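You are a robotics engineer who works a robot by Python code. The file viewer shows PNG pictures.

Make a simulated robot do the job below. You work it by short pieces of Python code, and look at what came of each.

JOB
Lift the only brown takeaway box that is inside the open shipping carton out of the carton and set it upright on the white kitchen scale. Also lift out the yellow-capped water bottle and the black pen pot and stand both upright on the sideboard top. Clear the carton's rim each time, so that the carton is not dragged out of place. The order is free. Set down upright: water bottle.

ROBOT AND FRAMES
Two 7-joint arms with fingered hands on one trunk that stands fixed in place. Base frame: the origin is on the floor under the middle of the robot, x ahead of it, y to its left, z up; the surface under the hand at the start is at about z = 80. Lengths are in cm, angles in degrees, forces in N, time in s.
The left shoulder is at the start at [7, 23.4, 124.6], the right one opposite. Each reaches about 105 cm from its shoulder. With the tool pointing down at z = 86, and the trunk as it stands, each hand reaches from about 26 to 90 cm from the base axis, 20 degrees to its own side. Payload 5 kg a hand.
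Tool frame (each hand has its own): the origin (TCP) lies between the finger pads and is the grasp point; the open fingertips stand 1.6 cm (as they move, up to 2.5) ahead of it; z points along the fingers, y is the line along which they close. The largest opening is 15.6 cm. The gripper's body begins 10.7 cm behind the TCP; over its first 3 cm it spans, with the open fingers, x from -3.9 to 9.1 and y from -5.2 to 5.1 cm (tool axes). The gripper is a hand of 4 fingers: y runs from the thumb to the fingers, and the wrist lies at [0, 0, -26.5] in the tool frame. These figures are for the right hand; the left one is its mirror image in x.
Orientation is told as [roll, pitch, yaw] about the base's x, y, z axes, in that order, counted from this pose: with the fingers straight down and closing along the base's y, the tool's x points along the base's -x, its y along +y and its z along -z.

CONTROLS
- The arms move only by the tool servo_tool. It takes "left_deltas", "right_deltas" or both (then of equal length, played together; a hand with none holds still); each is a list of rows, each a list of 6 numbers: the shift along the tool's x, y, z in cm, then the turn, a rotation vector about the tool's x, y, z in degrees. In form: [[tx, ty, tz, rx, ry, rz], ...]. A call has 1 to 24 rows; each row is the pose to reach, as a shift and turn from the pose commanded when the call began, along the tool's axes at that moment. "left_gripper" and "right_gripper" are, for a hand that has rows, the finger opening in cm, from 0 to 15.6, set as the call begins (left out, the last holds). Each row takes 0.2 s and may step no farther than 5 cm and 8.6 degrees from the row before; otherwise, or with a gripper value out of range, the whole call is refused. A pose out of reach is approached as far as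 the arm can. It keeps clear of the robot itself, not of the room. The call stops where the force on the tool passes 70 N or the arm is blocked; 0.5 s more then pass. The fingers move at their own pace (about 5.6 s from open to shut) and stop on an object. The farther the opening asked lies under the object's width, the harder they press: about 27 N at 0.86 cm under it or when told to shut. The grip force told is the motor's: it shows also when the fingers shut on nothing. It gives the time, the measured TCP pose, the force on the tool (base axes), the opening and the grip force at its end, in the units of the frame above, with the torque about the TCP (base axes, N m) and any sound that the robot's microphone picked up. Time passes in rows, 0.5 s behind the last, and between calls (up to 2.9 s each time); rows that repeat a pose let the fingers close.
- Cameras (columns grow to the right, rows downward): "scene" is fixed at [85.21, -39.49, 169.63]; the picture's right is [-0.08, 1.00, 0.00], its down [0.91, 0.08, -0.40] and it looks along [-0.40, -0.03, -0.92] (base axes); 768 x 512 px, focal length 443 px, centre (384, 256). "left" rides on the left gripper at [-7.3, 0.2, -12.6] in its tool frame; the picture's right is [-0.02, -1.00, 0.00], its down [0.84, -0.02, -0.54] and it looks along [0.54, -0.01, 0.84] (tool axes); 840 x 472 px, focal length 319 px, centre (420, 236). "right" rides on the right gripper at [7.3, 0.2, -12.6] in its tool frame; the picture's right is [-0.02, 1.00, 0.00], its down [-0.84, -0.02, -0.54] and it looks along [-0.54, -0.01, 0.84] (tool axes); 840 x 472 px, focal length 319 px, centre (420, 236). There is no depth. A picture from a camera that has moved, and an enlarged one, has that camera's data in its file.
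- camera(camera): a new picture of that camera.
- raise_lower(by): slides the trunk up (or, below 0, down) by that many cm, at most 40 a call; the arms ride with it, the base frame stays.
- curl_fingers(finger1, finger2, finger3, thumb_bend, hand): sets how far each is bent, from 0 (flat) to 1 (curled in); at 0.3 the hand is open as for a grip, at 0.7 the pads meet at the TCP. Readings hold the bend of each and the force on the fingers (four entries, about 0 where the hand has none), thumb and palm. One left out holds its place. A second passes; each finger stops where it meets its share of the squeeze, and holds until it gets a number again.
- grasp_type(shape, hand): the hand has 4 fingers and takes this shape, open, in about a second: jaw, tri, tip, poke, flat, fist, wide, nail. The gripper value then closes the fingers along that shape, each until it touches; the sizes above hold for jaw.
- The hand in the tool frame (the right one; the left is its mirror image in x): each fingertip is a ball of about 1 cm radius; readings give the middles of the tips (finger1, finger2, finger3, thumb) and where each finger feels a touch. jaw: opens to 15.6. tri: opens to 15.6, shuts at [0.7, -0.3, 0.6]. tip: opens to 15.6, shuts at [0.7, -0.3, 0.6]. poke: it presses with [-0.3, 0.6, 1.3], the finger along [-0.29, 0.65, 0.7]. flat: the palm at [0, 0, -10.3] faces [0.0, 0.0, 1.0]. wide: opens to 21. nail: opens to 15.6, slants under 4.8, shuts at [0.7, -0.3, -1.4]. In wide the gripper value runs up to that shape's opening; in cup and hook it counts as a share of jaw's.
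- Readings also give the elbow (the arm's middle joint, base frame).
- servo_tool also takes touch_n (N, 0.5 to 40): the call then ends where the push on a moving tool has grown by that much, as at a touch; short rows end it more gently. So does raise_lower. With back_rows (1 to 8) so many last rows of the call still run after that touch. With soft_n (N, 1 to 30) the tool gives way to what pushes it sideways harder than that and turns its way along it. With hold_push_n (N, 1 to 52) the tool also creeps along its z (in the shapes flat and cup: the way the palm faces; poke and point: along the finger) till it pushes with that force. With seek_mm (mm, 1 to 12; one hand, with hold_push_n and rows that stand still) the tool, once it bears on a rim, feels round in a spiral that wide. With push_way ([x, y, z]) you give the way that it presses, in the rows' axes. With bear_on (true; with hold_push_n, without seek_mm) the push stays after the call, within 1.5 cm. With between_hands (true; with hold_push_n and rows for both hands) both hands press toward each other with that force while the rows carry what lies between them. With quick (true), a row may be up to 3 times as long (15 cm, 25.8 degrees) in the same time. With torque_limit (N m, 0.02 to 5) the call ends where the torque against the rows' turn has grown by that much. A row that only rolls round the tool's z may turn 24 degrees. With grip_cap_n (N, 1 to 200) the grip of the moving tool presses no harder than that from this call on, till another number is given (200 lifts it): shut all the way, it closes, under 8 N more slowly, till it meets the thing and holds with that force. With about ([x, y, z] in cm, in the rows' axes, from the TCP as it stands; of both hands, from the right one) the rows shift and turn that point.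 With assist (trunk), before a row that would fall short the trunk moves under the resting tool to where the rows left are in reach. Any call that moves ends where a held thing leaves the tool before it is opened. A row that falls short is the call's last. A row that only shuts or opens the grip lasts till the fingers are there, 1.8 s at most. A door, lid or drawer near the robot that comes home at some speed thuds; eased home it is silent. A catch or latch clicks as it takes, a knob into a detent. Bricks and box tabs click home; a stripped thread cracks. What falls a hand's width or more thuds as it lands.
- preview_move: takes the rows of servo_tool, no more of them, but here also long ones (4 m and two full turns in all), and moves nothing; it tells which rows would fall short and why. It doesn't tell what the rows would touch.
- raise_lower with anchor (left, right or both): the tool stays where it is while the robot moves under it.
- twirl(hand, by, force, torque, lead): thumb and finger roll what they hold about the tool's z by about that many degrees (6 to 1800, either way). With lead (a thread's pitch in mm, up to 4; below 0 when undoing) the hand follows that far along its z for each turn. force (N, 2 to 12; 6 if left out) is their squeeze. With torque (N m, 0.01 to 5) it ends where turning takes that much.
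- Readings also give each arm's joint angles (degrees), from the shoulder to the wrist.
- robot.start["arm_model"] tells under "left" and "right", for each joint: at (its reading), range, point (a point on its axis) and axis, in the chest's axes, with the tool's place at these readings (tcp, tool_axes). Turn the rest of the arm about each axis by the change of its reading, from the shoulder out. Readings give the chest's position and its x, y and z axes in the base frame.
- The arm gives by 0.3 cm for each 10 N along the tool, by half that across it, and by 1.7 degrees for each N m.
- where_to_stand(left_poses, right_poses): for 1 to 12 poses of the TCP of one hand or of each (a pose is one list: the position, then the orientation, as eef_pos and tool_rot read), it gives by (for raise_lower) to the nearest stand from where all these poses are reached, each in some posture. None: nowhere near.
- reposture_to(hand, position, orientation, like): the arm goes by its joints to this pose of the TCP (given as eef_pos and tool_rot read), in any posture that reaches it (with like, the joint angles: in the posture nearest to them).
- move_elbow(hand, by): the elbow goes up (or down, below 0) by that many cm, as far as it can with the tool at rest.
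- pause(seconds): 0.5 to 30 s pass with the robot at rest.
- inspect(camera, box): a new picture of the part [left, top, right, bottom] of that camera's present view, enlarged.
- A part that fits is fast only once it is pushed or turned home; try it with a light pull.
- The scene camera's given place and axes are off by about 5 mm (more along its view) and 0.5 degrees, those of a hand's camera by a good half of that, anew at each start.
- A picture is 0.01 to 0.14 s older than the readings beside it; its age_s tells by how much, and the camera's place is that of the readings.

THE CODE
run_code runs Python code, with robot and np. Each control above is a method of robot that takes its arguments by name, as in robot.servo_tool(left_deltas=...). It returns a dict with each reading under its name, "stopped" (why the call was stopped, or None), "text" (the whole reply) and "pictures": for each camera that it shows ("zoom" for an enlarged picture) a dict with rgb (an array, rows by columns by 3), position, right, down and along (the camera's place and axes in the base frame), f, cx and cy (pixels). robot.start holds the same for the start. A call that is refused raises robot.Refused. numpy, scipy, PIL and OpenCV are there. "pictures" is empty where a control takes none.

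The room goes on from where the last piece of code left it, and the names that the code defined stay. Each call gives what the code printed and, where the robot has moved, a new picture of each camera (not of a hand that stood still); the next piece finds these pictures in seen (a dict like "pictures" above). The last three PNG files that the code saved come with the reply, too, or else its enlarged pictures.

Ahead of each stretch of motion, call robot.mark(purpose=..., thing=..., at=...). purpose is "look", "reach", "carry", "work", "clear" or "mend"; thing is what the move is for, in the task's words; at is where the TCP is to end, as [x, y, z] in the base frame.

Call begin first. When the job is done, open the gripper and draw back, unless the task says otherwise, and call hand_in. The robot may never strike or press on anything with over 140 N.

Request:
begin()

```text
The code runs in /workdir/runs/start0.
clock: 0.0
left_eef_pos: [61.68, -0.4, 105.68]
left_tool_rot: [0.0, 0.0, -0.1]
left_force: [-0.9, 0.7, -0.6]
left_ft_torque: [-0.02, 0.0, 0.06]
left_opening: 15.59
left_gripper_force: 0.1
left_shape: jaw
left_bend: [0.3, 0.3, 0.3, 0.3]
left_finger forces: [0.0, 0.0, 0.0, 0.0, 0.0, 0.1]
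left_fingertips: [[-2.24, 8.83, 0.59], [2.24, 8.85, 0.65], [2.25, -8.76, 0.62], [-2.2, -8.87, 0.64]]
left_joint angles: [83.3, 23.7, -70.9, 79.7, -99.2, 104.9, -36.2]
left_elbow: [40.24, 34.41, 121.92]
right_eef_pos: [36.42, -55.23, 111.86]
right_tool_rot: [0.0, 0.0, 0.0]
right_force: [0.0, 0.1, -0.2]
right_ft_torque: [0.0, 0.03, 0.0]
right_opening: 15.6
right_gripper_force: 0.1
right_shape: jaw
right_bend: [0.3, 0.3, 0.3, 0.3]
right_finger forces: [0.1, 0.0, 0.0, 0.0, 0.0, 0.0]
right_fingertips: [[2.21, 8.73, 0.59], [-2.18, 8.72, 0.69], [-2.24, -8.63, 0.66], [2.21, -8.73, 0.6]]
right_joint angles: [-65.1, 68.2, 90.3, 109.8, -90.8, 115.2, 87.8]
right_elbow: [-1.85, -57.21, 120.33]
trunk travel left (down, up): [-63.2, 30.8]
chest position: [-0.03, -0.01, 124.72]
chest axes: [[1.0, 0.0004, -0.0001], [-0.0004, 1.0, 0.0002], [0.0001, -0.0002, 1.0]]
at 0 s; pictures: scene, right, left
```

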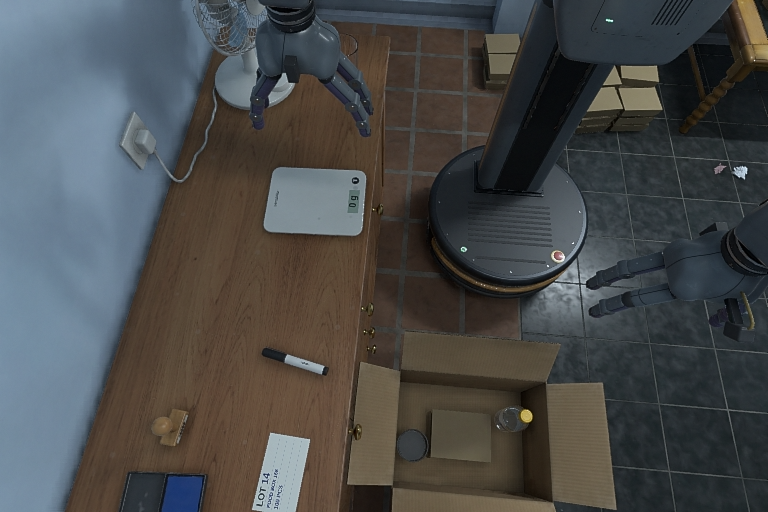

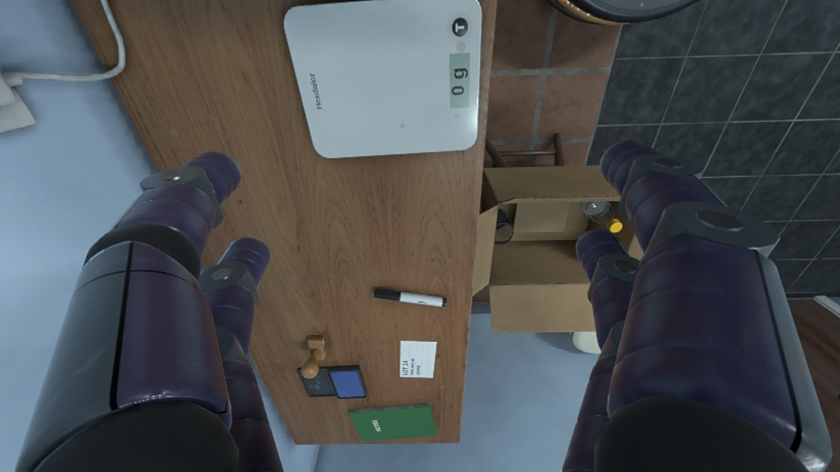

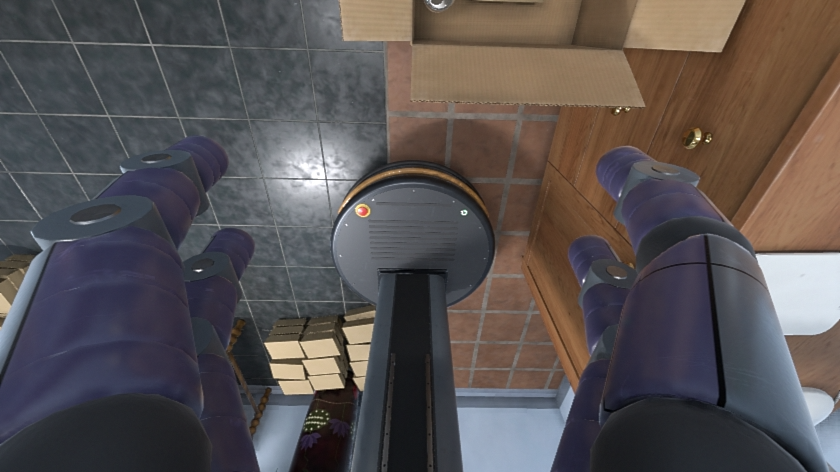

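```python
import numpy as np, json
from PIL import Image
S=robot.start
print(S.keys())
for k,p in S['pictures'].items():
    print(k,{a:(b if a!='rgb' else b.shape) for a,b in p.items()})
print(json.dumps(S['arm_model']))
z1=robot.inspect(camera='scene',box=[340,320,628,512])
print({a:(b if a!='rgb' else b.shape) for a,b in z1['pictures']['zoom'].items()})
z2=robot.inspect(camera='right',box=[460,140,680,340])
print({a:(b if a!='rgb' else b.shape) for a,b in z2['pictures']['zoom'].items()})
z3=robot.inspect(camera='left',box=[330,0,760,130])
print({a:(b if a!='rgb' else b.shape) for a,b in z3['pictures']['zoom'].items()})
```

```text
dict_keys(['stopped', 'text', 'clock', 'left_eef_pos', 'left_tool_rot', 'left_force', 'left_ft_torque', 'left_opening', 'left_gripper_force', 'left_shape', 'left_bend', 'left_finger forces', 'left_fingertips', 'left_joint angles', 'left_elbow', 'right_eef_pos', 'right_tool_rot', 'right_force', 'right_ft_torque', 'right_opening', 'right_gripper_force', 'right_shape', 'right_bend', 'right_finger forces', 'right_fingertips', 'right_joint angles', 'right_elbow', 'trunk travel left (down, up)', 'chest position', 'chest axes', 'pictures', 'arm_model'])
scene {'position': array([ 85.21, -39.49, 169.63]), 'right': array([-0.0844,  0.9964,  0.    ]), 'down': array([ 0.9139,  0.0774, -0.3985]), 'along': array([-0.3971, -0.0336, -0.9172]), 'f': 443.2, 'cx': 384.0, 'cy': 256.0, 'age_s': 0.032, 'rgb': (512, 768, 3)}
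right {'position': array([ 28.92, -55.05, 124.41]), 'right': array([ 2.290e-02,  9.997e-01, -4.000e-04]), 'down': array([ 0.8383, -0.019 ,  0.5448]), 'along': array([ 0.5447, -0.0127, -0.8386]), 'f': 319.0, 'cx': 420.0, 'cy': 236.0, 'age_s': 0.05, 'rgb': (472, 840, 3)}
left {'position': array([ 68.99,  -0.14, 118.3 ]), 'right': array([ 2.410e-02, -9.997e-01, -5.000e-04]), 'down': array([-0.8384, -0.0205,  0.5447]), 'along': array([-0.5446, -0.0127, -0.8386]), 'f': 319.0, 'cx': 420.0, 'cy': 236.0, 'age_s': 0.038, 'rgb': (472, 840, 3)}
{"left": {"at": [83.33, 23.7, -70.88, 79.7, -99.22, 104.94, -36.21], "range": [[-66.0, 170.0], [-23.0, 147.0], [-147.0, 147.0], [2.0, 144.0], [-164.0, 164.0], [-115.0, 115.0], [-172.0, 172.0]], "point": [[6.98, 15.73, 0.01], [6.98, 23.39, 0.0], [16.57, 27.62, -1.12], [40.31, 34.67, -2.81], [50.72, 25.94, 0.17], [61.66, -0.46, 7.59], [61.66, -0.47, 2.09]], "axis": [[0.0, -1.0, 0.0002], [0.116, 0.0002, 0.9933], [-0.9095, -0.402, 0.1063], [0.0213, -0.3001, -0.9537], [-0.5711, 0.7793, -0.258], [0.8066, 0.5911, 0.0], [-0.0001, 0.0002, 1.0]], "slides": [false, false, false, false, false, false, false], "tcp": [61.67, -0.47, -18.87], "tool_axes": [[-1.0, -0.0005, -0.0001], [-0.0005, 1.0, -0.0002], [0.0001, -0.0002, -1.0]]}, "right": {"at": [-65.13, 68.2, 90.31, 109.81, -90.83, 115.16, 87.78], "range": [[-66.0, 170.0], [-23.0, 147.0], [-147.0, 147.0], [2.0, 144.0], [-164.0, 164.0], [-115.0, 115.0], [-172.0, 172.0]], "point": [[6.98, -15.67, 0.01], [6.98, -23.33, 0.01], [3.43, -33.12, -1.63], [-2.1, -57.18, -4.17], [10.03, -60.93, 1.54], [36.28, -55.15, 13.75], [36.28, -55.15, 8.25]], "axis": [[0.0, -1.0, 0.0002], [-0.4207, 0.0002, 0.9072], [-0.3369, -0.9285, -0.1561], [-0.4253, 0.0022, 0.9051], [0.9045, -0.0347, 0.4251], [0.0385, 0.9993, -0.0004], [-0.0001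, -0.0004, -1.0]], "slides": [false, false, false, false, false, false, false], "tcp": [36.28, -55.16, -12.71], "tool_axes": [[-1.0, -0.0002, 0.0001], [-0.0002, 1.0, -0.0004], [-0.0001, -0.0004, -1.0]]}}
{'position': array([ 85.21, -39.49, 169.63]), 'right': array([-0.0844,  0.9964,  0.    ]), 'down': array([ 0.9139,  0.0774, -0.3985]), 'along': array([-0.3971, -0.0336, -0.9172]), 'f': 1181.8, 'cx': 117.3, 'cy': -170.7, 'age_s': 0.032, 'rgb': (512, 768, 3)}
{'position': array([ 28.92, -55.05, 124.41]), 'right': array([ 2.290e-02,  9.997e-01, -4.000e-04]), 'down': array([ 0.8383, -0.019 ,  0.5448]), 'along': array([ 0.5447, -0.0127, -0.8386]), 'f': 752.8, 'cx': 66.0, 'cy': 226.6, 'age_s': 0.05, 'rgb': (472, 840, 3)}
{'position': array([ 68.99,  -0.14, 118.3 ]), 'right': array([ 2.410e-02, -9.997e-01, -5.000e-04]), 'down': array([-0.8384, -0.0205,  0.5447]), 'along': array([-0.5446, -0.0127, -0.8386]), 'f': 623.2, 'cx': 175.8, 'cy': 461.0, 'age_s': 0.038, 'rgb': (472, 840, 3)}
at 0 s; pictures: 002_zoom.png, 003_zoom.png, 004_zoom.png
```

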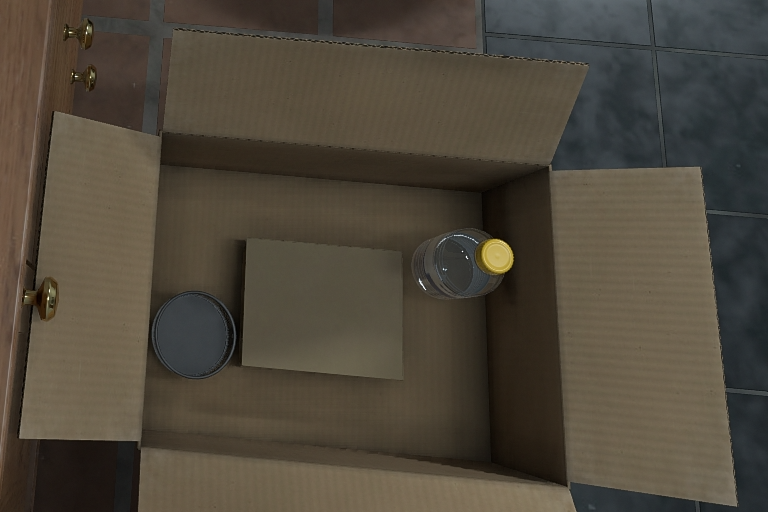

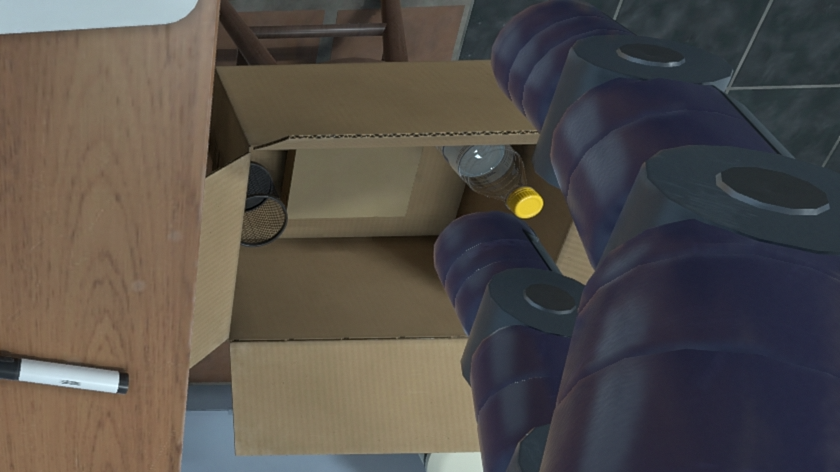

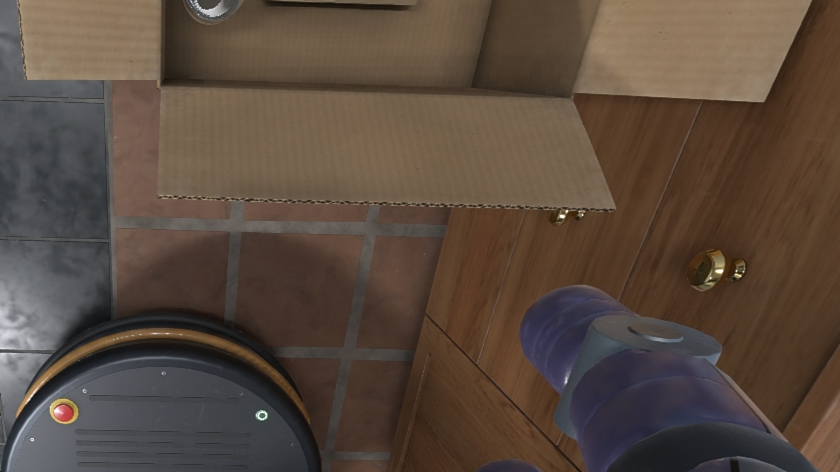

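```python
def ray(p,u,v):
    d=np.array(p['along'])+np.array(p['right'])*(u-p['cx'])/p['f']+np.array(p['down'])*(v-p['cy'])/p['f']
    return np.array(p['position'],float),d/np.linalg.norm(d)
def tri(*obs):
    A=np.zeros((3,3));b=np.zeros(3);R=[]
    for p,u,v in obs:
        o,d=ray(p,u,v);M=np.eye(3)-np.outer(d,d);A+=M;b+=M@o;R.append((o,M))
    x=np.linalg.solve(A,b)
    return np.round(x,2),[round(float(np.linalg.norm(M@(x-o))),2) for o,M in R]
def onz(p,u,v,z):
    o,d=ray(p,u,v);return np.round(o+d*(z-o[2])/d[2],2)
def proj(p,X):
    d=np.array(X,float)-p['position'];z=d@p['along']
    return np.round([p['cx']+p['f']*(d@p['right'])/z,p['cy']+p['f']*(d@p['down'])/z],1)
Z1,Z2,Z3=[z['pictures']['zoom'] for z in (z1,z2,z3)]
SC,RC,LC=[S['pictures'][k] for k in ('scene','right','left')]
print('rim near/sb',tri((Z1,162,133),(Z2,251,149),(Z3,573,96)))
print('rim near/left',tri((Z1,551,165),(Z3,161,84)))
print('rim far/sb',tri((Z1,141,445),(Z2,231,341)))
print('floor far/left',tri((Z1,492,461),(Z2,453,236)))
print('cap',tri((Z1,496,256),(Z2,527,204)))
print('box far sb',tri((Z1,242,365),(Z2,289,218)))
print('box far left',tri((Z1,403,379),(Z2,404,216)))
print('pot',tri((Z1,194,334),(Z2,260,219)))
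print('flap near sb',tri((Z1,174,29),(Z2,291,137),(Z3,615,210)))
print('flap near left',tri((Z1,588,64),(Z3,159,197)))
print('flap sb near',tri((Z1,54,112),(Z3,765,101)))
print('flap left near',tri((Z1,701,167),(Z3,27,79)))
print('scale T',tri((SC,355,180),(RC,460,27)))
print('marker end',tri((SC,264,352),(RC,375,292)))
print('card',tri((SC,270,433),(RC,401,341)),tri((SC,310,439),(RC,437,342)))
z4=robot.inspect(camera='scene',box=[385,390,545,480])
z5=robot.inspect(camera='right',box=[485,185,640,260])
z6=robot.inspect(camera='scene',box=[240,140,420,260])
```

```text
rim near/sb (array([ 66.42, -36.44,  52.43]), [0.37, 0.34, 0.4])
rim near/left (array([66.43,  1.02, 52.21]), [0.45, 0.45])
rim far/sb (array([ 93.1 , -36.26,  52.91]), [0.48, 0.48])
floor far/left (array([92.92,  0.81, 30.72]), [0.55, 0.55])
cap (array([74.54, -4.23, 51.45]), [0.36, 0.36])
box far sb (array([ 85.99, -25.89,  35.71]), [0.64, 0.64])
box far left (array([85.99, -9.61, 35.62]), [0.34, 0.34])
pot (array([ 83.5 , -31.15,  39.74]), [0.72, 0.72])
flap near sb (array([ 59.02, -36.25,  64.47]), [0.36, 0.35, 0.3])
flap near left (array([58.9 ,  0.98, 63.23]), [0.3, 0.3])
flap sb near (array([ 66.9 , -46.75,  61.56]), [0.26, 0.26])
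flap left near (array([66.86, 11.3 , 61.1 ]), [0.4, 0.4])
scale T (array([ 28.92, -50.83,  82.58]), [0.17, 0.17])
marker end (array([ 69.57, -64.6 ,  80.65]), [0.29, 0.29])
card (array([ 84.31, -60.7 ,  79.95]), [0.36, 0.36]) (array([ 84.69, -53.07,  80.03]), [0.34, 0.34])
at 0 s; pictures: 005_zoom.png, 006_zoom.png, 007_zoom.png
```

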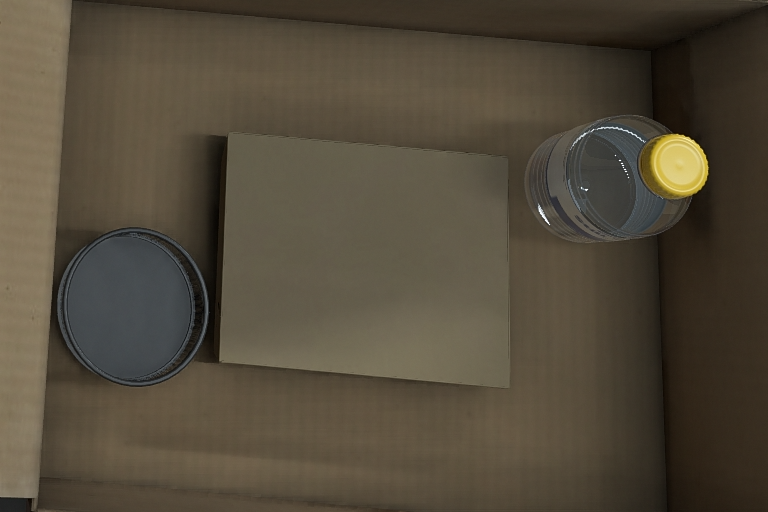

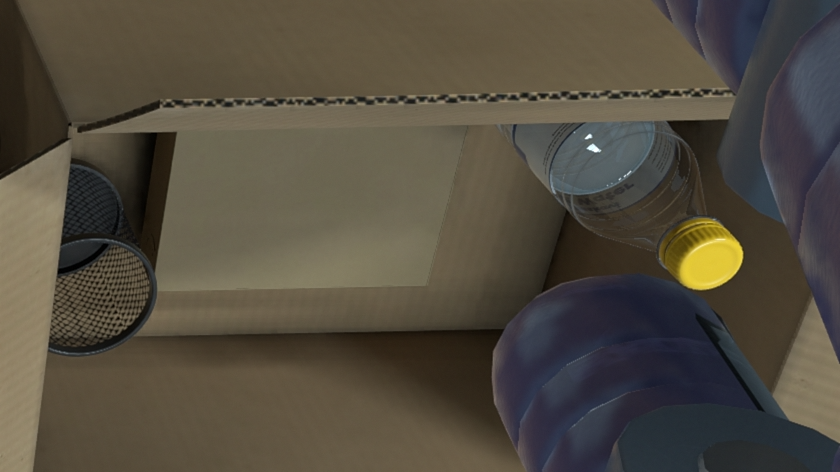

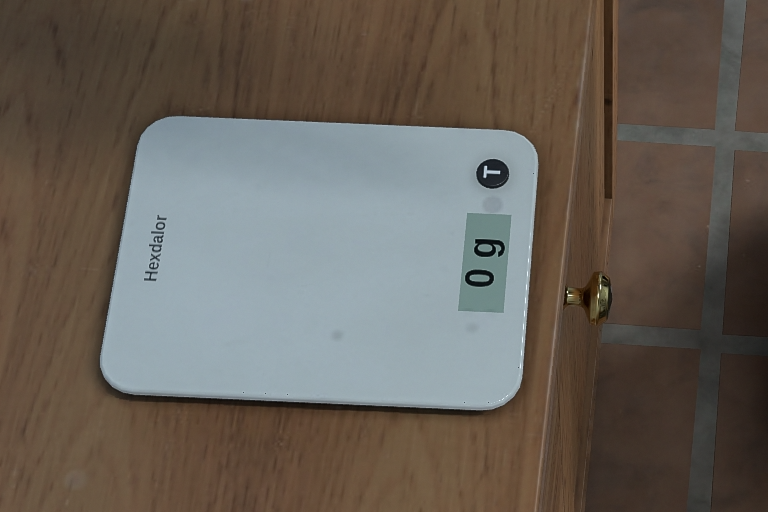

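```python
Z4,Z5,Z6=[z['pictures']['zoom'] for z in (z4,z5,z6)]
print('box far left',tri((Z4,510,387),(Z5,427,285)))
print('floor far left',tri((Z1,492,461),(Z5,533,329)))
print('cap',tri((Z4,678,166),(Z5,708,259)))
for zz in (35.7,):
    print('box',[onz(Z4,u,v,zz) for u,v in [(228,132),(508,156),(510,387),(219,361)]])
print('pot',[onz(Z4,u,v,40) for u,v in [(57,307),(209,307),(133,227),(133,387),(133,307)]])
print('pot bottom',[onz(Z4,u,v,31) for u,v in [(66,304),(196,304),(131,235),(131,373)]])
print('pot tri',tri((Z4,133,307),(Z5,88,295)))
print('bottle',[onz(Z4,u,v,31.5) for u,v in [(525,187),(578,132),(578,242)]], [onz(Z4,u,v,51) for u,v in [(678,134),(678,199)]])
print('box near corners from left',tri((Z4,228,132),(Z3,416,4)),tri((Z4,508,156),(Z3,266,0)))
print('scale',[onz(Z6,u,v,82.3) for u,v in [(143,114),(541,131),(520,409),(96,393),(492,173),(485,262),(462,262)]])
print('scale R',[onz(RC,u,v,82.3) for u,v in [(281,7),(482,-5),(478,149),(316,158),(460,27)]])
print('sb edge',[onz(SC,u,v,80) for u,v in [(390,37),(372,200),(356,350),(340,500)]],[onz(RC,u,v,80) for u,v in [(495,0),(478,220),(460,442),(295,444),(160,170)]])
print('knob',tri((SC,357,431),(SC,357,431),(RC,484,215)) if 0 else '', tri((SC,379,209),(SC,379,209),(LC,800,300)) if 0 else '', tri((SC,370,309),(LC,694,139)))
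print('far flap',[onz(Z2,u,v,61.5) for u,v in [(236,454)]],[onz(Z2,u,v,64) for u,v in [(236,454)]])
print('fan base',[onz(SC,u,v,81) for u,v in [(250,111),(294,85),(215,80)]])
print('marker',[onz(SC,u,v,80.8) for u,v in [(263,352),(328,371)]],'stamp',onz(SC,175,427,81),'cord',onz(SC,185,180,80.3))
from scipy.spatial.transform import Rotation as Rot
from scipy.optimize import least_squares
AM=S['arm_model']
def fk(side,q,chest=(0,0,124.72)):
    m=AM[side];R=np.eye(3);t=np.zeros(3);P=[];A=[]
    for i in range(7):
        p=np.array(m['point'][i]);a=np.array(m['axis'][i]);a=a/np.linalg.norm(a)
        P.append(R@p+t);A.append(R@a)
        Ri=Rot.from_rotvec(a*np.radians(q[i]-m['at'][i])).as_matrix()
        t=R@(p-Ri@p)+t;R=R@Ri
    c=np.array(chest)
    return R@np.array(m['tcp'])+t+c, R@np.array(m['tool_axes']).T, np.array(P)+c, np.array(A)
R0=np.diag([-1.,1,-1])
def rpy2R(r): return Rot.from_euler('xyz',r,degrees=True).as_matrix()@R0
def R2rpy(R): return Rot.from_matrix(R@R0.T).as_euler('xyz',degrees=True)
np.set_printoptions(precision=2,suppress=True,linewidth=160)
print(fk('right',[0,0,0,0,0,0,0]))
for nm,pose in [('bottle',[74.5,-4.2,43,0,0,90]),('bottle',[74.5,-4.2,43,0,0,-90]),('box',[79.8,-17.8,34,0,0,90]),('box',[79.8,-17.8,34,0,0,-90]),('pot',[83.5,-31,38,0,0,-90])]:
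    print(nm,pose,robot.where_to_stand(right_poses=[pose])['text'])
```

```text
box far left (array([86.  , -9.52, 35.67]), [0.41, 0.41])
floor far left (array([92.97,  0.83, 30.39]), [0.47, 0.47])
cap (array([74.6 , -4.19, 51.53]), [0.37, 0.37])
box [array([ 73.72, -26.52,  35.7 ]), array([73.67, -9.88, 35.7 ]), array([86.17, -9.91, 35.7 ]), array([ 86.22, -26.52,  35.7 ])]
pot [array([ 84.2, -36.1,  40. ]), array([ 83.48, -27.61,  40.  ]), array([ 79.66, -32.1 ,  40.  ]), array([ 87.9 , -31.62,  40.  ]), array([ 83.84, -31.85,  40.  ])]
pot bottom [array([ 83.92, -35.34,  31.  ]), array([ 83.26, -27.57,  31.  ]), array([ 79.74, -31.68,  31.  ]), array([ 87.34, -31.23,  31.  ])]
pot tri (array([ 83.65, -31.3 ,  39.79]), [0.57, 0.57])
bottle [array([75.01, -7.94, 31.5 ]), array([71.54, -4.64, 31.5 ]), array([77.88, -4.8 , 31.5 ])] [array([73.13, -4.3 , 51.  ]), array([76.37, -4.44, 51.  ])]
box near corners from left (array([ 74.  , -26.25,  34.37]), [0.41, 0.41]) (array([73.96, -9.74, 35.65]), [0.32, 0.32])
scale [array([ 26.76, -70.54,  82.3 ]), array([ 26.02, -48.55,  82.3 ]), array([ 43.02, -47.93,  82.3 ]), array([ 43.95, -69.81,  82.3 ]), array([ 28.95, -50.93,  82.3 ]), array([ 34.52, -50.69,  82.3 ]), array([ 34.62, -51.91,  82.3 ])]
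scale R [array([ 26.62, -69.94,  82.3 ]), array([ 26.08, -48.45,  82.3 ]), array([ 42.58, -47.62,  82.3 ]), array([ 43.32, -69.52,  82.3 ]), array([ 28.86, -50.64,  82.3 ])]
sb edge [array([-20.54, -46.75,  80.  ]), array([ 32.45, -46.76,  80.  ]), array([ 67.5 , -46.66,  80.  ]), array([ 94.23, -46.58,  80.  ])] [array([ 26.41, -46.6 ,  80.  ]), array([ 54.91, -46.33,  80.  ]), array([128.25, -45.89,  80.  ]), array([128.39, -93.36,  80.  ]), array([ 45.39, -93.51,  80.  ])]
knob   (array([ 54.7 , -45.49,  65.7 ]), [0.2, 0.2])
far flap [array([103.87, -35.7 ,  61.5 ])] [array([100.89, -36.47,  64.  ])]
fan base [array([  9.67, -80.06,  81.  ]), array([  0.16, -70.35,  81.  ]), array([  0.21, -91.37,  81.  ])]
marker [array([ 69.62, -65.06,  80.8 ]), array([ 72.22, -51.62,  80.8 ])] stamp [ 84.82 -78.68  81.  ] cord [ 30.92 -91.5   80.3 ]
(array([  7.  , -30.14,  20.87]), array([[ 0.,  1.,  0.],
       [ 1., -0., -0.],
       [-0.,  0., -1.]]), array([[  6.98, -15.67, 124.73],
       [  6.98, -23.33, 124.73],
       [  6.98, -23.34, 114.19],
       [ 10.27, -23.34,  89.59],
       [  6.99, -23.35,  76.06],
       [  6.99, -30.13,  47.33],
       [  7.  , -30.14,  41.83]]), array([[ 0., -1.,  0.],
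       [-1.,  0., -0.],
       [ 0., -0., -1.],
       [-0., -1.,  0.],
       [ 0., -0., -1.],
       [ 0., -1.,  0.],
       [ 0., -0., -1.]]))
bottle [74.5, -4.2, 43, 0, 0, 90] by: -50.0
bottle [74.5, -4.2, 43, 0, 0, -90] by: -60.0
box [79.8, -17.8, 34, 0, 0, 90] by: -60.0
box [79.8, -17.8, 34, 0, 0, -90] by: -60.0
pot [83.5, -31, 38, 0, 0, -90] by: None
at 0 s; pictures: scene
```

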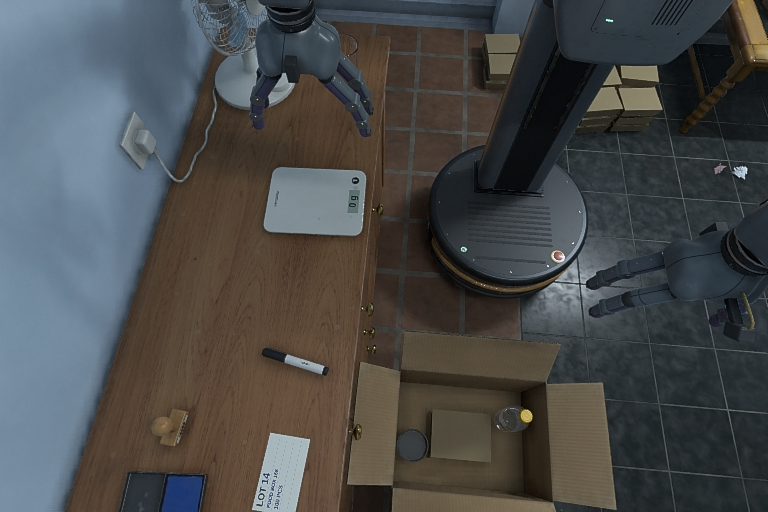

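```python
z7=robot.inspect(camera='scene',box=[570,195,768,345])
z8=robot.inspect(camera='scene',box=[200,0,420,150])
LIM=np.array(AM['right']['range'])
def ik(side,pos,R,H,q0,w=1e-3,m=4):
    def f(q):
        p,Rq,_,_=fk(side,q,(0,0,H))
        return np.r_[p-pos,Rot.from_matrix(Rq@R.T).as_rotvec()*40,w*(q-q0)]
    q0=np.clip(np.array(q0,float),LIM[:,0]+m+.01,LIM[:,1]-m-.01)
    s=least_squares(f,q0,bounds=(LIM[:,0]+m,LIM[:,1]-m),max_nfev=60)
    return s.x,np.linalg.norm(s.fun[:6])
def quad(a,b,c,d,n=30,m=14):
    a,b,c,d=map(np.array,(a,b,c,d));return np.array([(1-t)*((1-s)*a+s*b)+t*((1-s)*d+s*c) for s in np.linspace(0,1,n) for t in np.linspace(0,1,m)])
ENV={'near':quad((66.4,-36.4,52.4),(66.4,1,52.4),(59,1,64),(59,-36.4,64)),
 'sbflap':quad((66.4,-36.4,52.4),(93,-36.4,52.4),(93,-46.7,61.5),(66.4,-46.7,61.5)),
 'lflap':quad((66.4,1,52.4),(93,1,52.4),(93,11.3,61.3),(66.4,11.3,61.3))}
def segd(Pc,a,b):
    ab=b-a;t=np.clip((Pc-a)@ab/(ab@ab),0,1);return np.min(np.linalg.norm(Pc-a-t[:,None]*ab,axis=1))
def sbd(p):
    return np.hypot(max(p[1]+46.5,0),max(p[2]-80,0))
def clear(q,H,side='right'):
    p,R,P,A=fk(side,q,(0,0,H))
    f0=P[4]-12*A[4];f1=P[4]+28.73*A[4]
    if np.linalg.norm(f1-P[5])>8: f0=P[4]+12*A[4];f1=P[4]-28.73*A[4]
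    pts=[f0+(f1-f0)*t for t in np.linspace(0,1,9)]+[P[3],P[2],(P[2]+P[3])/2,P[5]]
    return {k:round(min(segd(v,f0,f1),segd(v,f1,P[5]),segd(v,P[4],P[5])),1) for k,v in ENV.items()}|{'sb':round(min(map(sbd,pts)),1)},P[3]
def Rt(yaw,tilt=0,az=0):
    # tool down with yaw, fingertips leaning by tilt toward azimuth az
    ax=np.array([np.sin(np.radians(az)),-np.cos(np.radians(az)),0])
    return Rot.from_rotvec(ax*np.radians(tilt)).as_matrix()@rpy2R([0,0,yaw])
print(Rt(-90,10))
rng=np.random.default_rng(0)
import time
t0=time.time()
for nm,pos in [('bottle',(74.6,-4.3,43.5)),('box',(79.9,-18,34)),('pot',(83.7,-31.4,38))]:
  for tilt in (0,8,15):
    for H in (80,90,98):
        best=None
        for seed in ([80,20,90,40,-90,80,0],[90,0,140,40,-140,60,0],[90,0,-140,40,140,60,0],[90,0,140,40,40,-60,0],[90,0,-140,40,-40,-60,0],[90,0,140,40,40,60,0],[60,0,0,20,0,-70,0]):
            q,e=ik('right',np.array(pos),Rt(-90,tilt),H,seed)
            if e<0.1:
                c,el=clear(q,H)
                if best is None or c['near']>best[0]['near']: best=(c,el,q.round(0))
        print(nm,tilt,H,best)
print(time.time()-t0)
```

```text
[[-0.    0.98  0.17]
 [ 1.    0.    0.  ]
 [-0.    0.17 -0.98]]
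bottle 0 80 ({'near': np.float64(13.2), 'sbflap': np.float64(31.0), 'lflap': np.float64(16.8), 'sb': np.float64(20.8)}, array([ 41.67, -26.05,  85.9 ]), array([ 104.,    8., -141.,   52.,  -45.,   65., -153.]))
bottle 0 90 ({'near': np.float64(14.1), 'sbflap': np.float64(31.3), 'lflap': np.float64(16.8), 'sb': np.float64(23.9)}, array([ 42.26, -24.05,  89.34]), array([  93.,    4., -143.,   44.,  -45.,   60., -155.]))
bottle 0 98 ({'near': np.float64(14.1), 'sbflap': np.float64(31.2), 'lflap': np.float64(16.8), 'sb': np.float64(26.3)}, array([ 41.35, -21.53,  90.18]), array([  81.,    0., -143.,   30.,  -44.,   58., -159.]))
bottle 8 80 ({'near': np.float64(12.0), 'sbflap': np.float64(31.5), 'lflap': np.float64(16.6), 'sb': np.float64(20.9)}, array([ 40.89, -27.52,  88.87]), array([ 109.,   10., -143.,   63.,  -50.,   54., -146.]))
bottle 8 90 ({'near': np.float64(12.4), 'sbflap': np.float64(31.9), 'lflap': np.float64(16.6), 'sb': np.float64(23.7)}, array([ 42.11, -26.  ,  92.2 ]), array([  98.,    8., -143.,   55.,  -53.,   49., -147.]))
bottle 8 98 ({'near': np.float64(12.5), 'sbflap': np.float64(31.7), 'lflap': np.float64(16.6), 'sb': np.float64(25.9)}, array([ 42.01, -24.13,  93.74]), array([  87.,    5., -143.,   45.,  -53.,   46., -149.]))
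bottle 15 80 ({'near': np.float64(9.8), 'sbflap': np.float64(32.0), 'lflap': np.float64(16.1), 'sb': np.float64(20.8)}, array([ 40.26, -28.5 ,  90.58]), array([ 112.,   12., -143.,   70.,  -58.,   46., -138.]))
bottle 15 90 ({'near': np.float64(10.0), 'sbflap': np.float64(32.4), 'lflap': np.float64(16.1), 'sb': np.float64(23.8)}, array([ 41.87, -27.05,  93.87]), array([ 101.,    9., -143.,   63.,  -63.,   41., -137.]))
bottle 15 98 ({'near': np.float64(10.1), 'sbflap': np.float64(32.4), 'lflap': np.float64(16.1), 'sb': np.float64(25.9)}, array([ 42.13, -25.34,  95.59]), array([  90.,    6., -143.,   53.,  -64.,   38., -138.]))
box 0 80 ({'near': np.float64(7.1), 'sbflap': np.float64(20.1), 'lflap': np.float64(15.2), 'sb': np.float64(20.1)}, array([ 42.21, -25.41,  80.44]), array([  95.,    7., -143.,   47.,  135.,  -59.,   25.]))
box 0 90 None
box 0 98 None
box 8 80 ({'near': np.float64(6.6), 'sbflap': np.float64(14.4), 'lflap': np.float64(20.5), 'sb': np.float64(13.2)}, array([ 41.27, -31.7 ,  80.21]), array([  95.,   17., -143.,   47.,  -49.,   51., -164.]))
box 8 90 ({'near': np.float64(6.5), 'sbflap': np.float64(14.3), 'lflap': np.float64(20.5), 'sb': np.float64(22.3)}, array([ 40.91, -14.88,  85.18]), array([ 86., -17., 140.,  49.,  58.,  43., 157.]))
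box 8 98 None
box 15 80 ({'near': np.float64(5.7), 'sbflap': np.float64(14.5), 'lflap': np.float64(20.3), 'sb': np.float64(11.6)}, array([ 40.65, -33.72,  82.1 ]), array([  98.,   20., -143.,   56.,  -57.,   42., -156.]))
box 15 90 ({'near': np.float64(6.3), 'sbflap': np.float64(14.3), 'lflap': np.float64(20.3), 'sb': np.float64(14.9)}, array([ 41.  , -30.84,  84.35]), array([  85.,   16., -143.,   43.,  -54.,   38., -161.]))
box 15 98 ({'near': np.float64(5.0), 'sbflap': np.float64(19.7), 'lflap': np.float64(14.1), 'sb': np.float64(28.5)}, array([ 38.21, -14.89,  83.89]), array([  70.,  -17.,  143.,   24., -143.,  -36.,    4.]))
pot 0 80 ({'near': np.float64(6.5), 'sbflap': np.float64(12.4), 'lflap': np.float64(28.4), 'sb': np.float64(15.1)}, array([ 41.6 , -26.73,  74.06]), array([  82.,   10., -112.,   19.,  110.,  -75.,    7.]))
pot 0 90 None
pot 0 98 None
pot 8 80 ({'near': np.float64(9.6), 'sbflap': np.float64(12.2), 'lflap': np.float64(28.4), 'sb': np.float64(12.7)}, array([ 40.88, -32.79,  82.71]), array([  99.,   19., -143.,   50.,  131.,  -53.,   17.]))
pot 8 90 ({'near': np.float64(10.2), 'sbflap': np.float64(12.2), 'lflap': np.float64(28.2), 'sb': np.float64(15.1)}, array([ 41.29, -28.14,  83.25]), array([  83.,   11., -143.,   30.,  136.,  -52.,    9.]))
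pot 8 98 None
pot 15 80 ({'near': np.float64(9.2), 'sbflap': np.float64(11.7), 'lflap': np.float64(28.5), 'sb': np.float64(15.1)}, array([ 41.54, -16.45,  81.95]), array([  98.,  -15.,  143.,   46., -129.,  -48.,  -20.]))
pot 15 90 ({'near': np.float64(9.7), 'sbflap': np.float64(11.7), 'lflap': np.float64(28.3), 'sb': np.float64(15.1)}, array([ 41.5 , -19.28,  83.89]), array([  84.,  -10.,  143.,   33., -132.,  -44.,  -15.]))
pot 15 98 ({'near': np.float64(9.1), 'sbflap': np.float64(11.7), 'lflap': np.float64(27.9), 'sb': np.float64(15.1)}, array([ 39.78, -26.85,  85.46]), array([  73.,    9., -142.,   23.,  134.,  -40.,    9.]))
10.452436685562134
at 0 s; pictures: 014_zoom.png, 015_zoom.png
```

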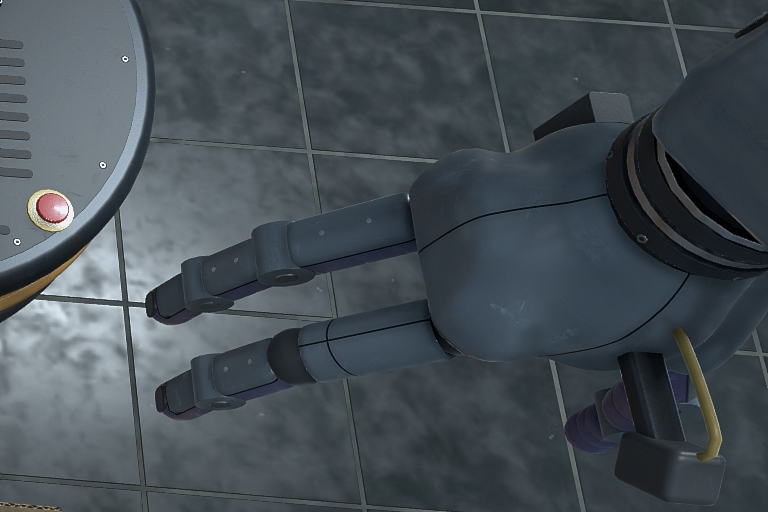

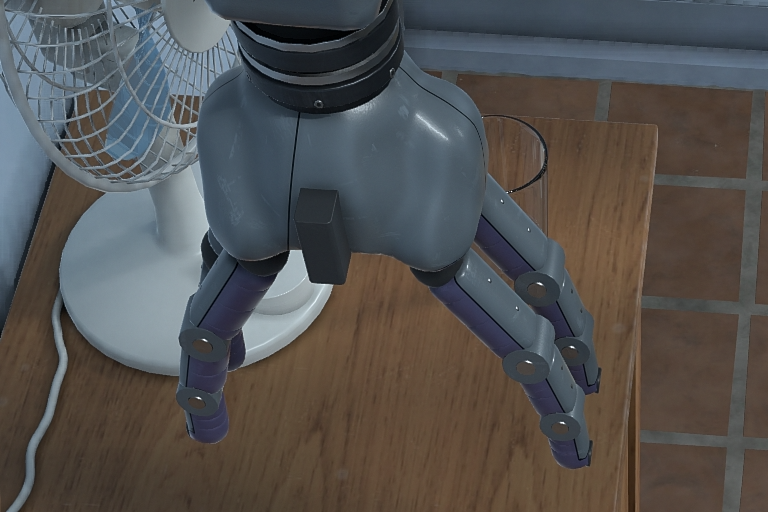

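```python
Z7,Z8=[z['pictures']['zoom'] for z in (z7,z8)]
def ony(p,u,v,y):
    o,d=ray(p,u,v);return np.round(o+d*(y-o[1])/d[1],2)
def onx(p,u,v,x):
    o,d=ray(p,u,v);return np.round(o+d*(x-o[0])/d[0],2)
Lp=np.array(S['left_eef_pos']);Rp=np.array(S['right_eef_pos'])
print('bump L',[ony(Z7,u,v,-0.4)-Lp for u,v in [(607,93),(548,132)]],'cam',[ony(Z7,u,v,-0.4)-Lp for u,v in [(690,503),(660,490)]])
print('bump R',[ony(Z8,u,v,-55.23)-Rp for u,v in [(315,222),(327,283)]])
from scipy.interpolate import CubicSpline, PchipInterpolator
from scipy.spatial.transform import Slerp
CMD={h:[np.array(S[h+'_eef_pos'],float),rpy2R(S[h+'_tool_rot'])] for h in ('left','right')}
LAST=S
def ease(n,a=0.25):
    t=np.linspace(0,1,2001);v=np.minimum(1,np.minimum(t,1-t)/a+0.05);s=np.cumsum(v);s=(s-s[0])/(s[-1]-s[0])
    return np.interp(np.arange(1,n+1)/n,t,s)
def bez(P,t):
    P=[np.array(p,float) for p in P]
    while len(P)>1: P=[(1-t)*a+t*b for a,b in zip(P[:-1],P[1:])]
    return P[0]
def path(h,ctrl,R1=None,n=24,a=0.25,rs=(0,1)):
    p0,Ra=CMD[h];R1=Ra if R1 is None else R1
    T=np.linspace(0,1,400);C=np.array([bez([p0]+list(ctrl),t) for t in T])
    L=np.r_[0,np.cumsum(np.linalg.norm(np.diff(C,axis=0),axis=1))]+T*1e-6
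    sl=Slerp([0,1],Rot.from_matrix([Ra,R1]))
    return [(np.array([np.interp(s*L[-1],L,C[:,k]) for k in range(3)]),sl(float(np.clip((s-rs[0])/(rs[1]-rs[0]),0,1))).as_matrix()) for s in ease(n,a)]
def rows(h,poses):
    p0,Ra=CMD[h]
    return [[round(float(x),3) for x in np.r_[Ra.T@(p-p0),Rot.from_matrix(Ra.T@R).as_rotvec(degrees=True)]] for p,R in poses]
def show(r,h='right'):
    global LAST;LAST=r
    print('stopped',r['stopped'],'t',r['clock'],'H',r['chest position'])
    for k in ('eef_pos','tool_rot','force','ft_torque','opening','gripper_force','finger forces','fingertips','joint angles','elbow'): print(' ',k,r.get(h+'_'+k))
    for k in r:
        if 'sound' in k or 'touch' in k: print(k,r[k])
    print('  clear',{k:float(v) for k,v in clear(r['right_joint angles'],r['chest position'][2])[0].items()})
def go(right=None,left=None,**kw):
    a={}
    if right: a['right_deltas']=rows('right',right)
    if left: a['left_deltas']=rows('left',left)
    r=robot.servo_tool(**a,**kw)
    for h,ps in (('right',right),('left',left)):
        if ps:
            m=np.array(r[h+'_eef_pos'])
            if r['stopped'] or np.linalg.norm(m-ps[-1][0])>1.0: CMD[h]=[m,rpy2R(r[h+'_tool_rot'])];print('resync',h)
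            else: CMD[h]=[ps[-1][0].copy(),ps[-1][1].copy()]
    show(r);return r
def trunk(by,**kw):
    H0=LAST['chest position'][2]
    r=robot.raise_lower(by=by,**kw)
    d=by if not r['stopped'] else r['chest position'][2]-H0
    for h in CMD:
        if kw.get('anchor') not in (h,'both'): CMD[h][0]=CMD[h][0]+[0,0,d]
    show(r);return r
pr=path('right',[(55,-35,108),(74.6,-4.3,78)],Rt(90),24)
pl=path('left',[(55,28,105.7)],None,12);pl=pl+[pl[-1]]*12
pv=robot.preview_move(right_deltas=rows('right',pr),left_deltas=rows('left',pl))
print(pv)
print(np.array([p for p,_ in pr]))
```

```text
bump L [array([-5.38,  0.  , 15.65]), array([-5.4 ,  0.  , 12.45])] cam [array([ 9.35,  0.  , 14.94]), array([ 8.67,  0.  , 13.82])]
bump R [array([ 5.15,  0.  , 15.68]), array([ 5.48,  0.  , 13.  ])]
{'stopped': None, 'text': 'right hand would fall short: row 17, 18, 19, 20, 21, 22, 23, 24 (row 17: joint 1, 2 at its end (1 is at the shoulder); short by 2.2 cm and 2.0 degrees; another posture of the arm reaches the last pose; with assist the robot looks for a place from which the rows are in reach)\nleft fingertips at the last pose, as now bent (base frame): [[57.1, 36.7, 105.2], [52.7, 36.7, 105.2], [52.7, 19.1, 105.2], [57.1, 19.1, 105.2]]\nright fingertips at the last pose, as now bent (base frame): [[65.8, -6.5, 77.4], [65.8, -2.1, 77.4], [83.2, -2.0, 77.4], [83.2, -6.4, 77.4]]', 'right hand would fall short': 'row 17, 18, 19, 20, 21, 22, 23, 24 (row 17: joint 1, 2 at its end (1 is at the shoulder); short by 2.2 cm and 2.0 degrees; another posture of the arm reaches the last pose; with assist the robot looks for a place from which the rows are in reach)', 'left fingertips at the last pose, as now bent (base frame)': [[57.1, 36.7, 105.2], [52.7, 36.7, 105.2], [52.7, 19.1, 105.2],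 [57.1, 19.1, 105.2]], 'right fingertips at the last pose, as now bent (base frame)': [[65.8, -6.5, 77.4], [65.8, -2.1, 77.4], [83.2, -2.0, 77.4], [83.2, -6.4, 77.4]], 'pictures': {}}
[[ 36.77 -54.84 111.78]
 [ 37.56 -53.98 111.6 ]
 [ 38.77 -52.64 111.27]
 [ 40.38 -50.81 110.74]
 [ 42.38 -48.51 109.96]
 [ 44.7  -45.75 108.87]
 [ 47.06 -42.89 107.56]
 [ 49.34 -40.05 106.1 ]
 [ 51.56 -37.22 104.5 ]
 [ 53.72 -34.42 102.79]
 [ 55.81 -31.64 100.97]
 [ 57.85 -28.88  99.05]
 [ 59.83 -26.15  97.05]
 [ 61.77 -23.43  94.96]
 [ 63.65 -20.74  92.81]
 [ 65.5  -18.08  90.59]
 [ 67.3  -15.43  88.32]
 [ 69.06 -12.8   85.99]
 [ 70.71 -10.3   83.71]
 [ 72.07  -8.23  81.77]
 [ 73.12  -6.6   80.22]
 [ 73.89  -5.4   79.07]
 [ 74.38  -4.64  78.33]
 [ 74.6   -4.3   78.  ]]
at 0 s; pictures: scene
```

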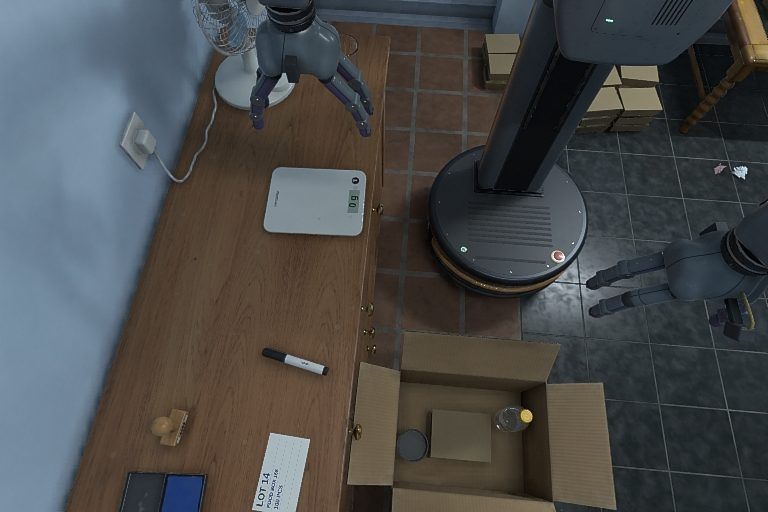

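```python
q0=np.array(S['right_joint angles'])
for tgtz,seed in [(88,[95,10,-115,45,-70,75,20]),(88,[80,10,-90,45,-90,90,20]),(82,[90,8,-125,45,-60,70,20])]:
    q1,e=ik('right',np.array([74.6,-4.3,tgtz]),Rt(90),124.72,seed)
    print(tgtz,q1,e,clear(q1,124.72-(tgtz-43.5)))
    for t in np.linspace(0,1,11):
        p,R,P,A=fk('right',q0+(q1-q0)*t)
        print('  ',round(t,1),p,R[:,2],'elbow',P[3],'wrist',P[5])
print('fan',tri((SC,235,25),(SC,235,25),(LC,830,410)) if 0 else [onx(SC,u,v,5) for u,v in [(230,55),(195,0),(235,10)]])
z=robot.inspect(camera='scene',box=[450,0,768,212])
```

```text
88 [  93.71   13.84 -116.58   49.38  -69.86   73.3    31.69] 5.47629749584516e-05 ({'near': np.float64(11.5), 'sbflap': np.float64(28.6), 'lflap': np.float64(16.8), 'sb': np.float64(16.0)}, array([ 41.83, -28.89,  81.02]))
   0.0 [ 36.27 -55.15 112.02] [-0.  0. -1.] elbow [ -2.1  -57.18 120.54] wrist [ 36.27 -55.16 138.48]
   0.1 [ 37.47 -54.89 104.95] [ 0.03  0.24 -0.97] elbow [ -2.38 -55.99 115.16] wrist [ 36.75 -61.31 130.61]
   0.2 [ 40.64 -51.05  97.65] [ 0.05  0.47 -0.88] elbow [ -0.5  -54.25 109.45] wrist [ 39.25 -63.56 120.92]
   0.3 [ 45.55 -43.42  91.65] [ 0.04  0.66 -0.75] elbow [  3.6  -51.95 104.35] wrist [ 44.44 -60.9  111.47]
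   0.4 [ 51.   -32.65  88.03] [-0.02  0.78 -0.62] elbow [  9.58 -49.11 100.76] wrist [ 51.61 -53.4  104.44]
   0.5 [ 55.38 -20.25  86.81] [-0.14  0.83 -0.54] elbow [ 16.75 -45.84  99.36] wrist [ 58.98 -42.26 101.05]
   0.6 [57.74 -8.36 86.78] [-0.26  0.8  -0.54] elbow [ 24.24 -42.3  100.49] wrist [ 64.69 -29.55 101.02]
   0.7 [58.65  0.67 86.33] [-0.35  0.69 -0.63] elbow [ 31.15 -38.68 104.1 ] wrist [ 68.01 -17.7  102.92]
   0.8 [60.32  4.82 84.89] [-0.36  0.52 -0.78] elbow [ 36.72 -35.15 109.84] wrist [ 69.74  -8.87 105.48]
   0.9 [65.32  3.06 84.14] [-0.24  0.28 -0.93] elbow [ 40.39 -31.85 117.19] wrist [ 71.58  -4.35 108.75]
   1.0 [74.6 -4.3 88. ] [-0. -0. -1.] elbow [ 41.83 -28.89 125.52] wrist [ 74.6   -4.3  114.46]
88 [ 81.88  16.22 -90.2   48.81 -94.24  83.02  32.86] 6.770528461131464e-05 ({'near': np.float64(8.5), 'sbflap': np.float64(25.6), 'lflap': np.float64(16.8), 'sb': np.float64(14.6)}, array([ 41.29, -30.  ,  75.33]))
   0.0 [ 36.27 -55.15 112.02] [-0.  0. -1.] elbow [ -2.1  -57.18 120.54] wrist [ 36.27 -55.16 138.48]
   0.1 [ 37.05 -56.51 105.67] [ 0.03  0.19 -0.98] elbow [ -2.53 -56.07 115.58] wrist [ 36.34 -61.49 131.65]
   0.2 [ 39.49 -54.76  98.47] [ 0.05  0.37 -0.93] elbow [ -1.07 -54.49 110.24] wrist [ 38.08 -64.67 122.96]
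   0.3 [ 43.73 -49.54  91.72] [ 0.05  0.54 -0.84] elbow [  2.36 -52.43 105.3 ] wrist [ 42.29 -63.77 113.99]
   0.4 [ 49.17 -41.15  86.7 ] [ 0.02  0.66 -0.75] elbow [  7.55 -49.9  101.5 ] wrist [ 48.75 -58.58 106.6 ]
   0.5 [ 54.6  -30.62  83.99] [-0.06  0.72 -0.69] elbow [ 14.03 -46.95  99.47] wrist [ 56.26 -49.72 102.23]
   0.6 [ 58.92 -19.59  83.25] [-0.16  0.72 -0.68] elbow [ 21.1  -43.68  99.59] wrist [ 63.16 -38.53 101.23]
   0.7 [61.88 -9.98 83.47] [-0.24  0.64 -0.73] elbow [ 28.   -40.22 101.96] wrist [ 68.21 -26.78 102.9 ]
   0.8 [64.41 -3.57 83.84] [-0.26  0.48 -0.84] elbow [ 34.02 -36.7  106.41] wrist [ 71.19 -16.3  106.02]
   0.9 [68.22 -1.58 84.69] [-0.18  0.26 -0.95] elbow [ 38.58 -33.26 112.54] wrist [ 72.93  -8.54 109.78]
   1.0 [74.6 -4.3 88. ] [-0. -0. -1.] elbow [ 41.29 -30.   119.83] wrist [ 74.6   -4.3  114.46]
82 [  91.88    9.99 -126.53   45.72  -61.62   66.42   29.07] 4.155807425136346e-05 ({'near': np.float64(13.0), 'sbflap': np.float64(30.6), 'lflap': np.float64(16.8), 'sb': np.float64(19.2)}, array([ 42.09, -26.83,  85.43]))
   0.0 [ 36.27 -55.15 112.02] [-0.  0. -1.] elbow [ -2.1  -57.18 120.54] wrist [ 36.27 -55.16 138.48]
   0.1 [ 37.42 -54.6  104.19] [ 0.02  0.27 -0.96] elbow [ -2.55 -55.89 114.99] wrist [ 36.81 -61.64 129.69]
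   0.2 [ 40.54 -50.14  96.19] [ 0.05  0.51 -0.86] elbow [ -0.79 -53.98 109.05] wrist [ 39.3  -63.76 118.84]
   0.3 [ 45.35 -41.57  89.65] [ 0.03  0.71 -0.7 ] elbow [  3.27 -51.43 103.7 ] wrist [ 44.47 -60.38 108.24]
   0.4 [ 50.46 -29.69  85.69] [-0.04  0.83 -0.55] elbow [  9.26 -48.3   99.89] wrist [ 51.53 -51.73 100.29]
   0.5 [ 54.14 -16.26  84.18] [-0.17  0.87 -0.46] elbow [ 16.48 -44.71  98.3 ] wrist [ 58.52 -39.38  96.27]
   0.6 [55.47 -3.78 83.61] [-0.31  0.84 -0.46] elbow [ 24.03 -40.86  99.28] wrist [ 63.56 -25.88  95.7 ]
   0.7 [55.45  5.07 82.15] [-0.41  0.72 -0.56] elbow [ 31.   -36.98 102.77] wrist [ 66.22 -14.03  96.97]
   0.8 [56.94  8.19 79.38] [-0.41  0.54 -0.74] elbow [ 36.65 -33.26 108.39] wrist [67.79 -6.04 98.87]
   0.9 [63.06  4.74 77.68] [-0.27  0.29 -0.92] elbow [ 40.45 -29.86 115.64] wrist [ 70.3   -2.95 101.94]
   1.0 [74.6 -4.3 82. ] [-0.  0. -1.] elbow [ 42.09 -26.83 123.93] wrist [ 74.6   -4.3  108.46]
fan [array([  5.  , -82.04,  94.11]), array([  5.  , -84.89, 107.64]), array([  5.  , -77.17, 105.9 ])]
at 0 s; pictures: 018_zoom.png
```

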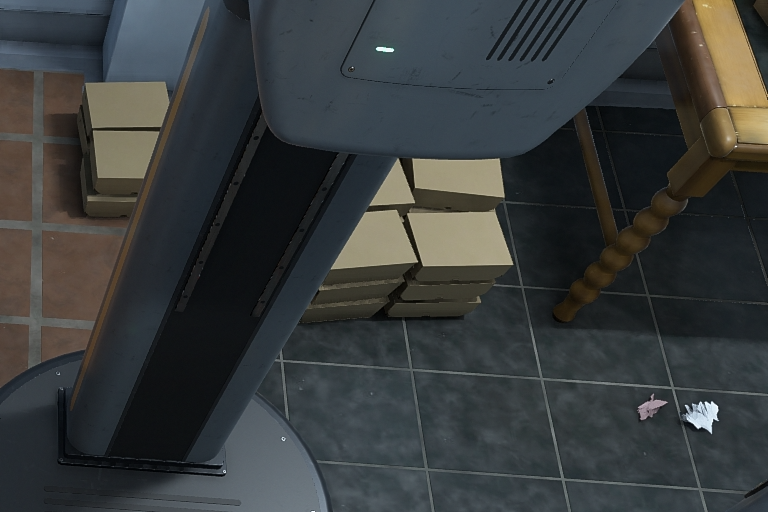

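```python
for ctrl in ([(38,-54,92),(60,-28,92),(74.6,-4.3,82)],[(42,-48,92),(74.6,-4.3,82)],[(74.6,-4.3,82)],[(37,-40,96),(74.6,-4.3,82)],[(36,-55,90),(40,-45,88),(74.6,-4.3,82)],[(36,-45,92),(40,-30,85),(74.6,-4.3,82)]):
    pr=path('right',ctrl,Rt(90),24)
    pv=robot.preview_move(right_deltas=rows('right',pr),left_deltas=rows('left',pl))
    print(ctrl,pv['text'].split('\n')[0])
```

```text
[(38, -54, 92), (60, -28, 92), (74.6, -4.3, 82)] right hand would fall short: row 17, 18, 19, 20, 21, 22, 23, 24 (row 17: joint 1, 2 at its end (1 is at the shoulder); short by 0.4 cm and 0.0 degrees; another posture of the arm reaches the last pose; with assist the robot looks for a place from which the rows are in reach)
[(42, -48, 92), (74.6, -4.3, 82)] right hand would fall short: row 17, 18, 19, 20, 21, 22, 23, 24 (row 17: joint 1, 2 at its end (1 is at the shoulder); short by 0.9 cm and 1.0 degrees; another posture of the arm reaches the last pose; with assist the robot looks for a place from which the rows are in reach)
[(74.6, -4.3, 82)] right hand would fall short: row 17, 18, 19, 20, 21, 22, 23, 24 (row 17: joint 1, 2 at its end (1 is at the shoulder); short by 0.6 cm and 1.0 degrees; another posture of the arm reaches the last pose; with assist the robot looks for a place from which the rows are in reach)
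[(37, -40, 96), (74.6, -4.3, 82)] right hand would fall short: row 18, 19, 20, 21, 22, 23, 24 (row 18: joint 1, 2 at its end (1 is at the shoulder); short by 4.0 cm and 5.0 degrees; another posture of the arm reaches the last pose; with assist the robot looks for a place from which the rows are in reach)
[(36, -55, 90), (40, -45, 88), (74.6, -4.3, 82)] right hand would fall short: row 18, 19, 20, 21, 22, 23, 24 (row 18: joint 1, 2 at its end (1 is at the shoulder); short by 4.1 cm and 5.0 degrees; another posture of the arm reaches the last pose; with assist the robot looks for a place from which the rows are in reach)
[(36, -45, 92), (40, -30, 85), (74.6, -4.3, 82)] right hand would fall short: row 17, 18, 19, 20, 21, 22, 23, 24 (row 17: joint 1, 2 at its end (1 is at the shoulder); short by 0.6 cm and 1.0 degrees; another posture of the arm reaches the last pose; with assist the robot looks for a place from which the rows are in reach)
at 0 s; pictures: scene
```

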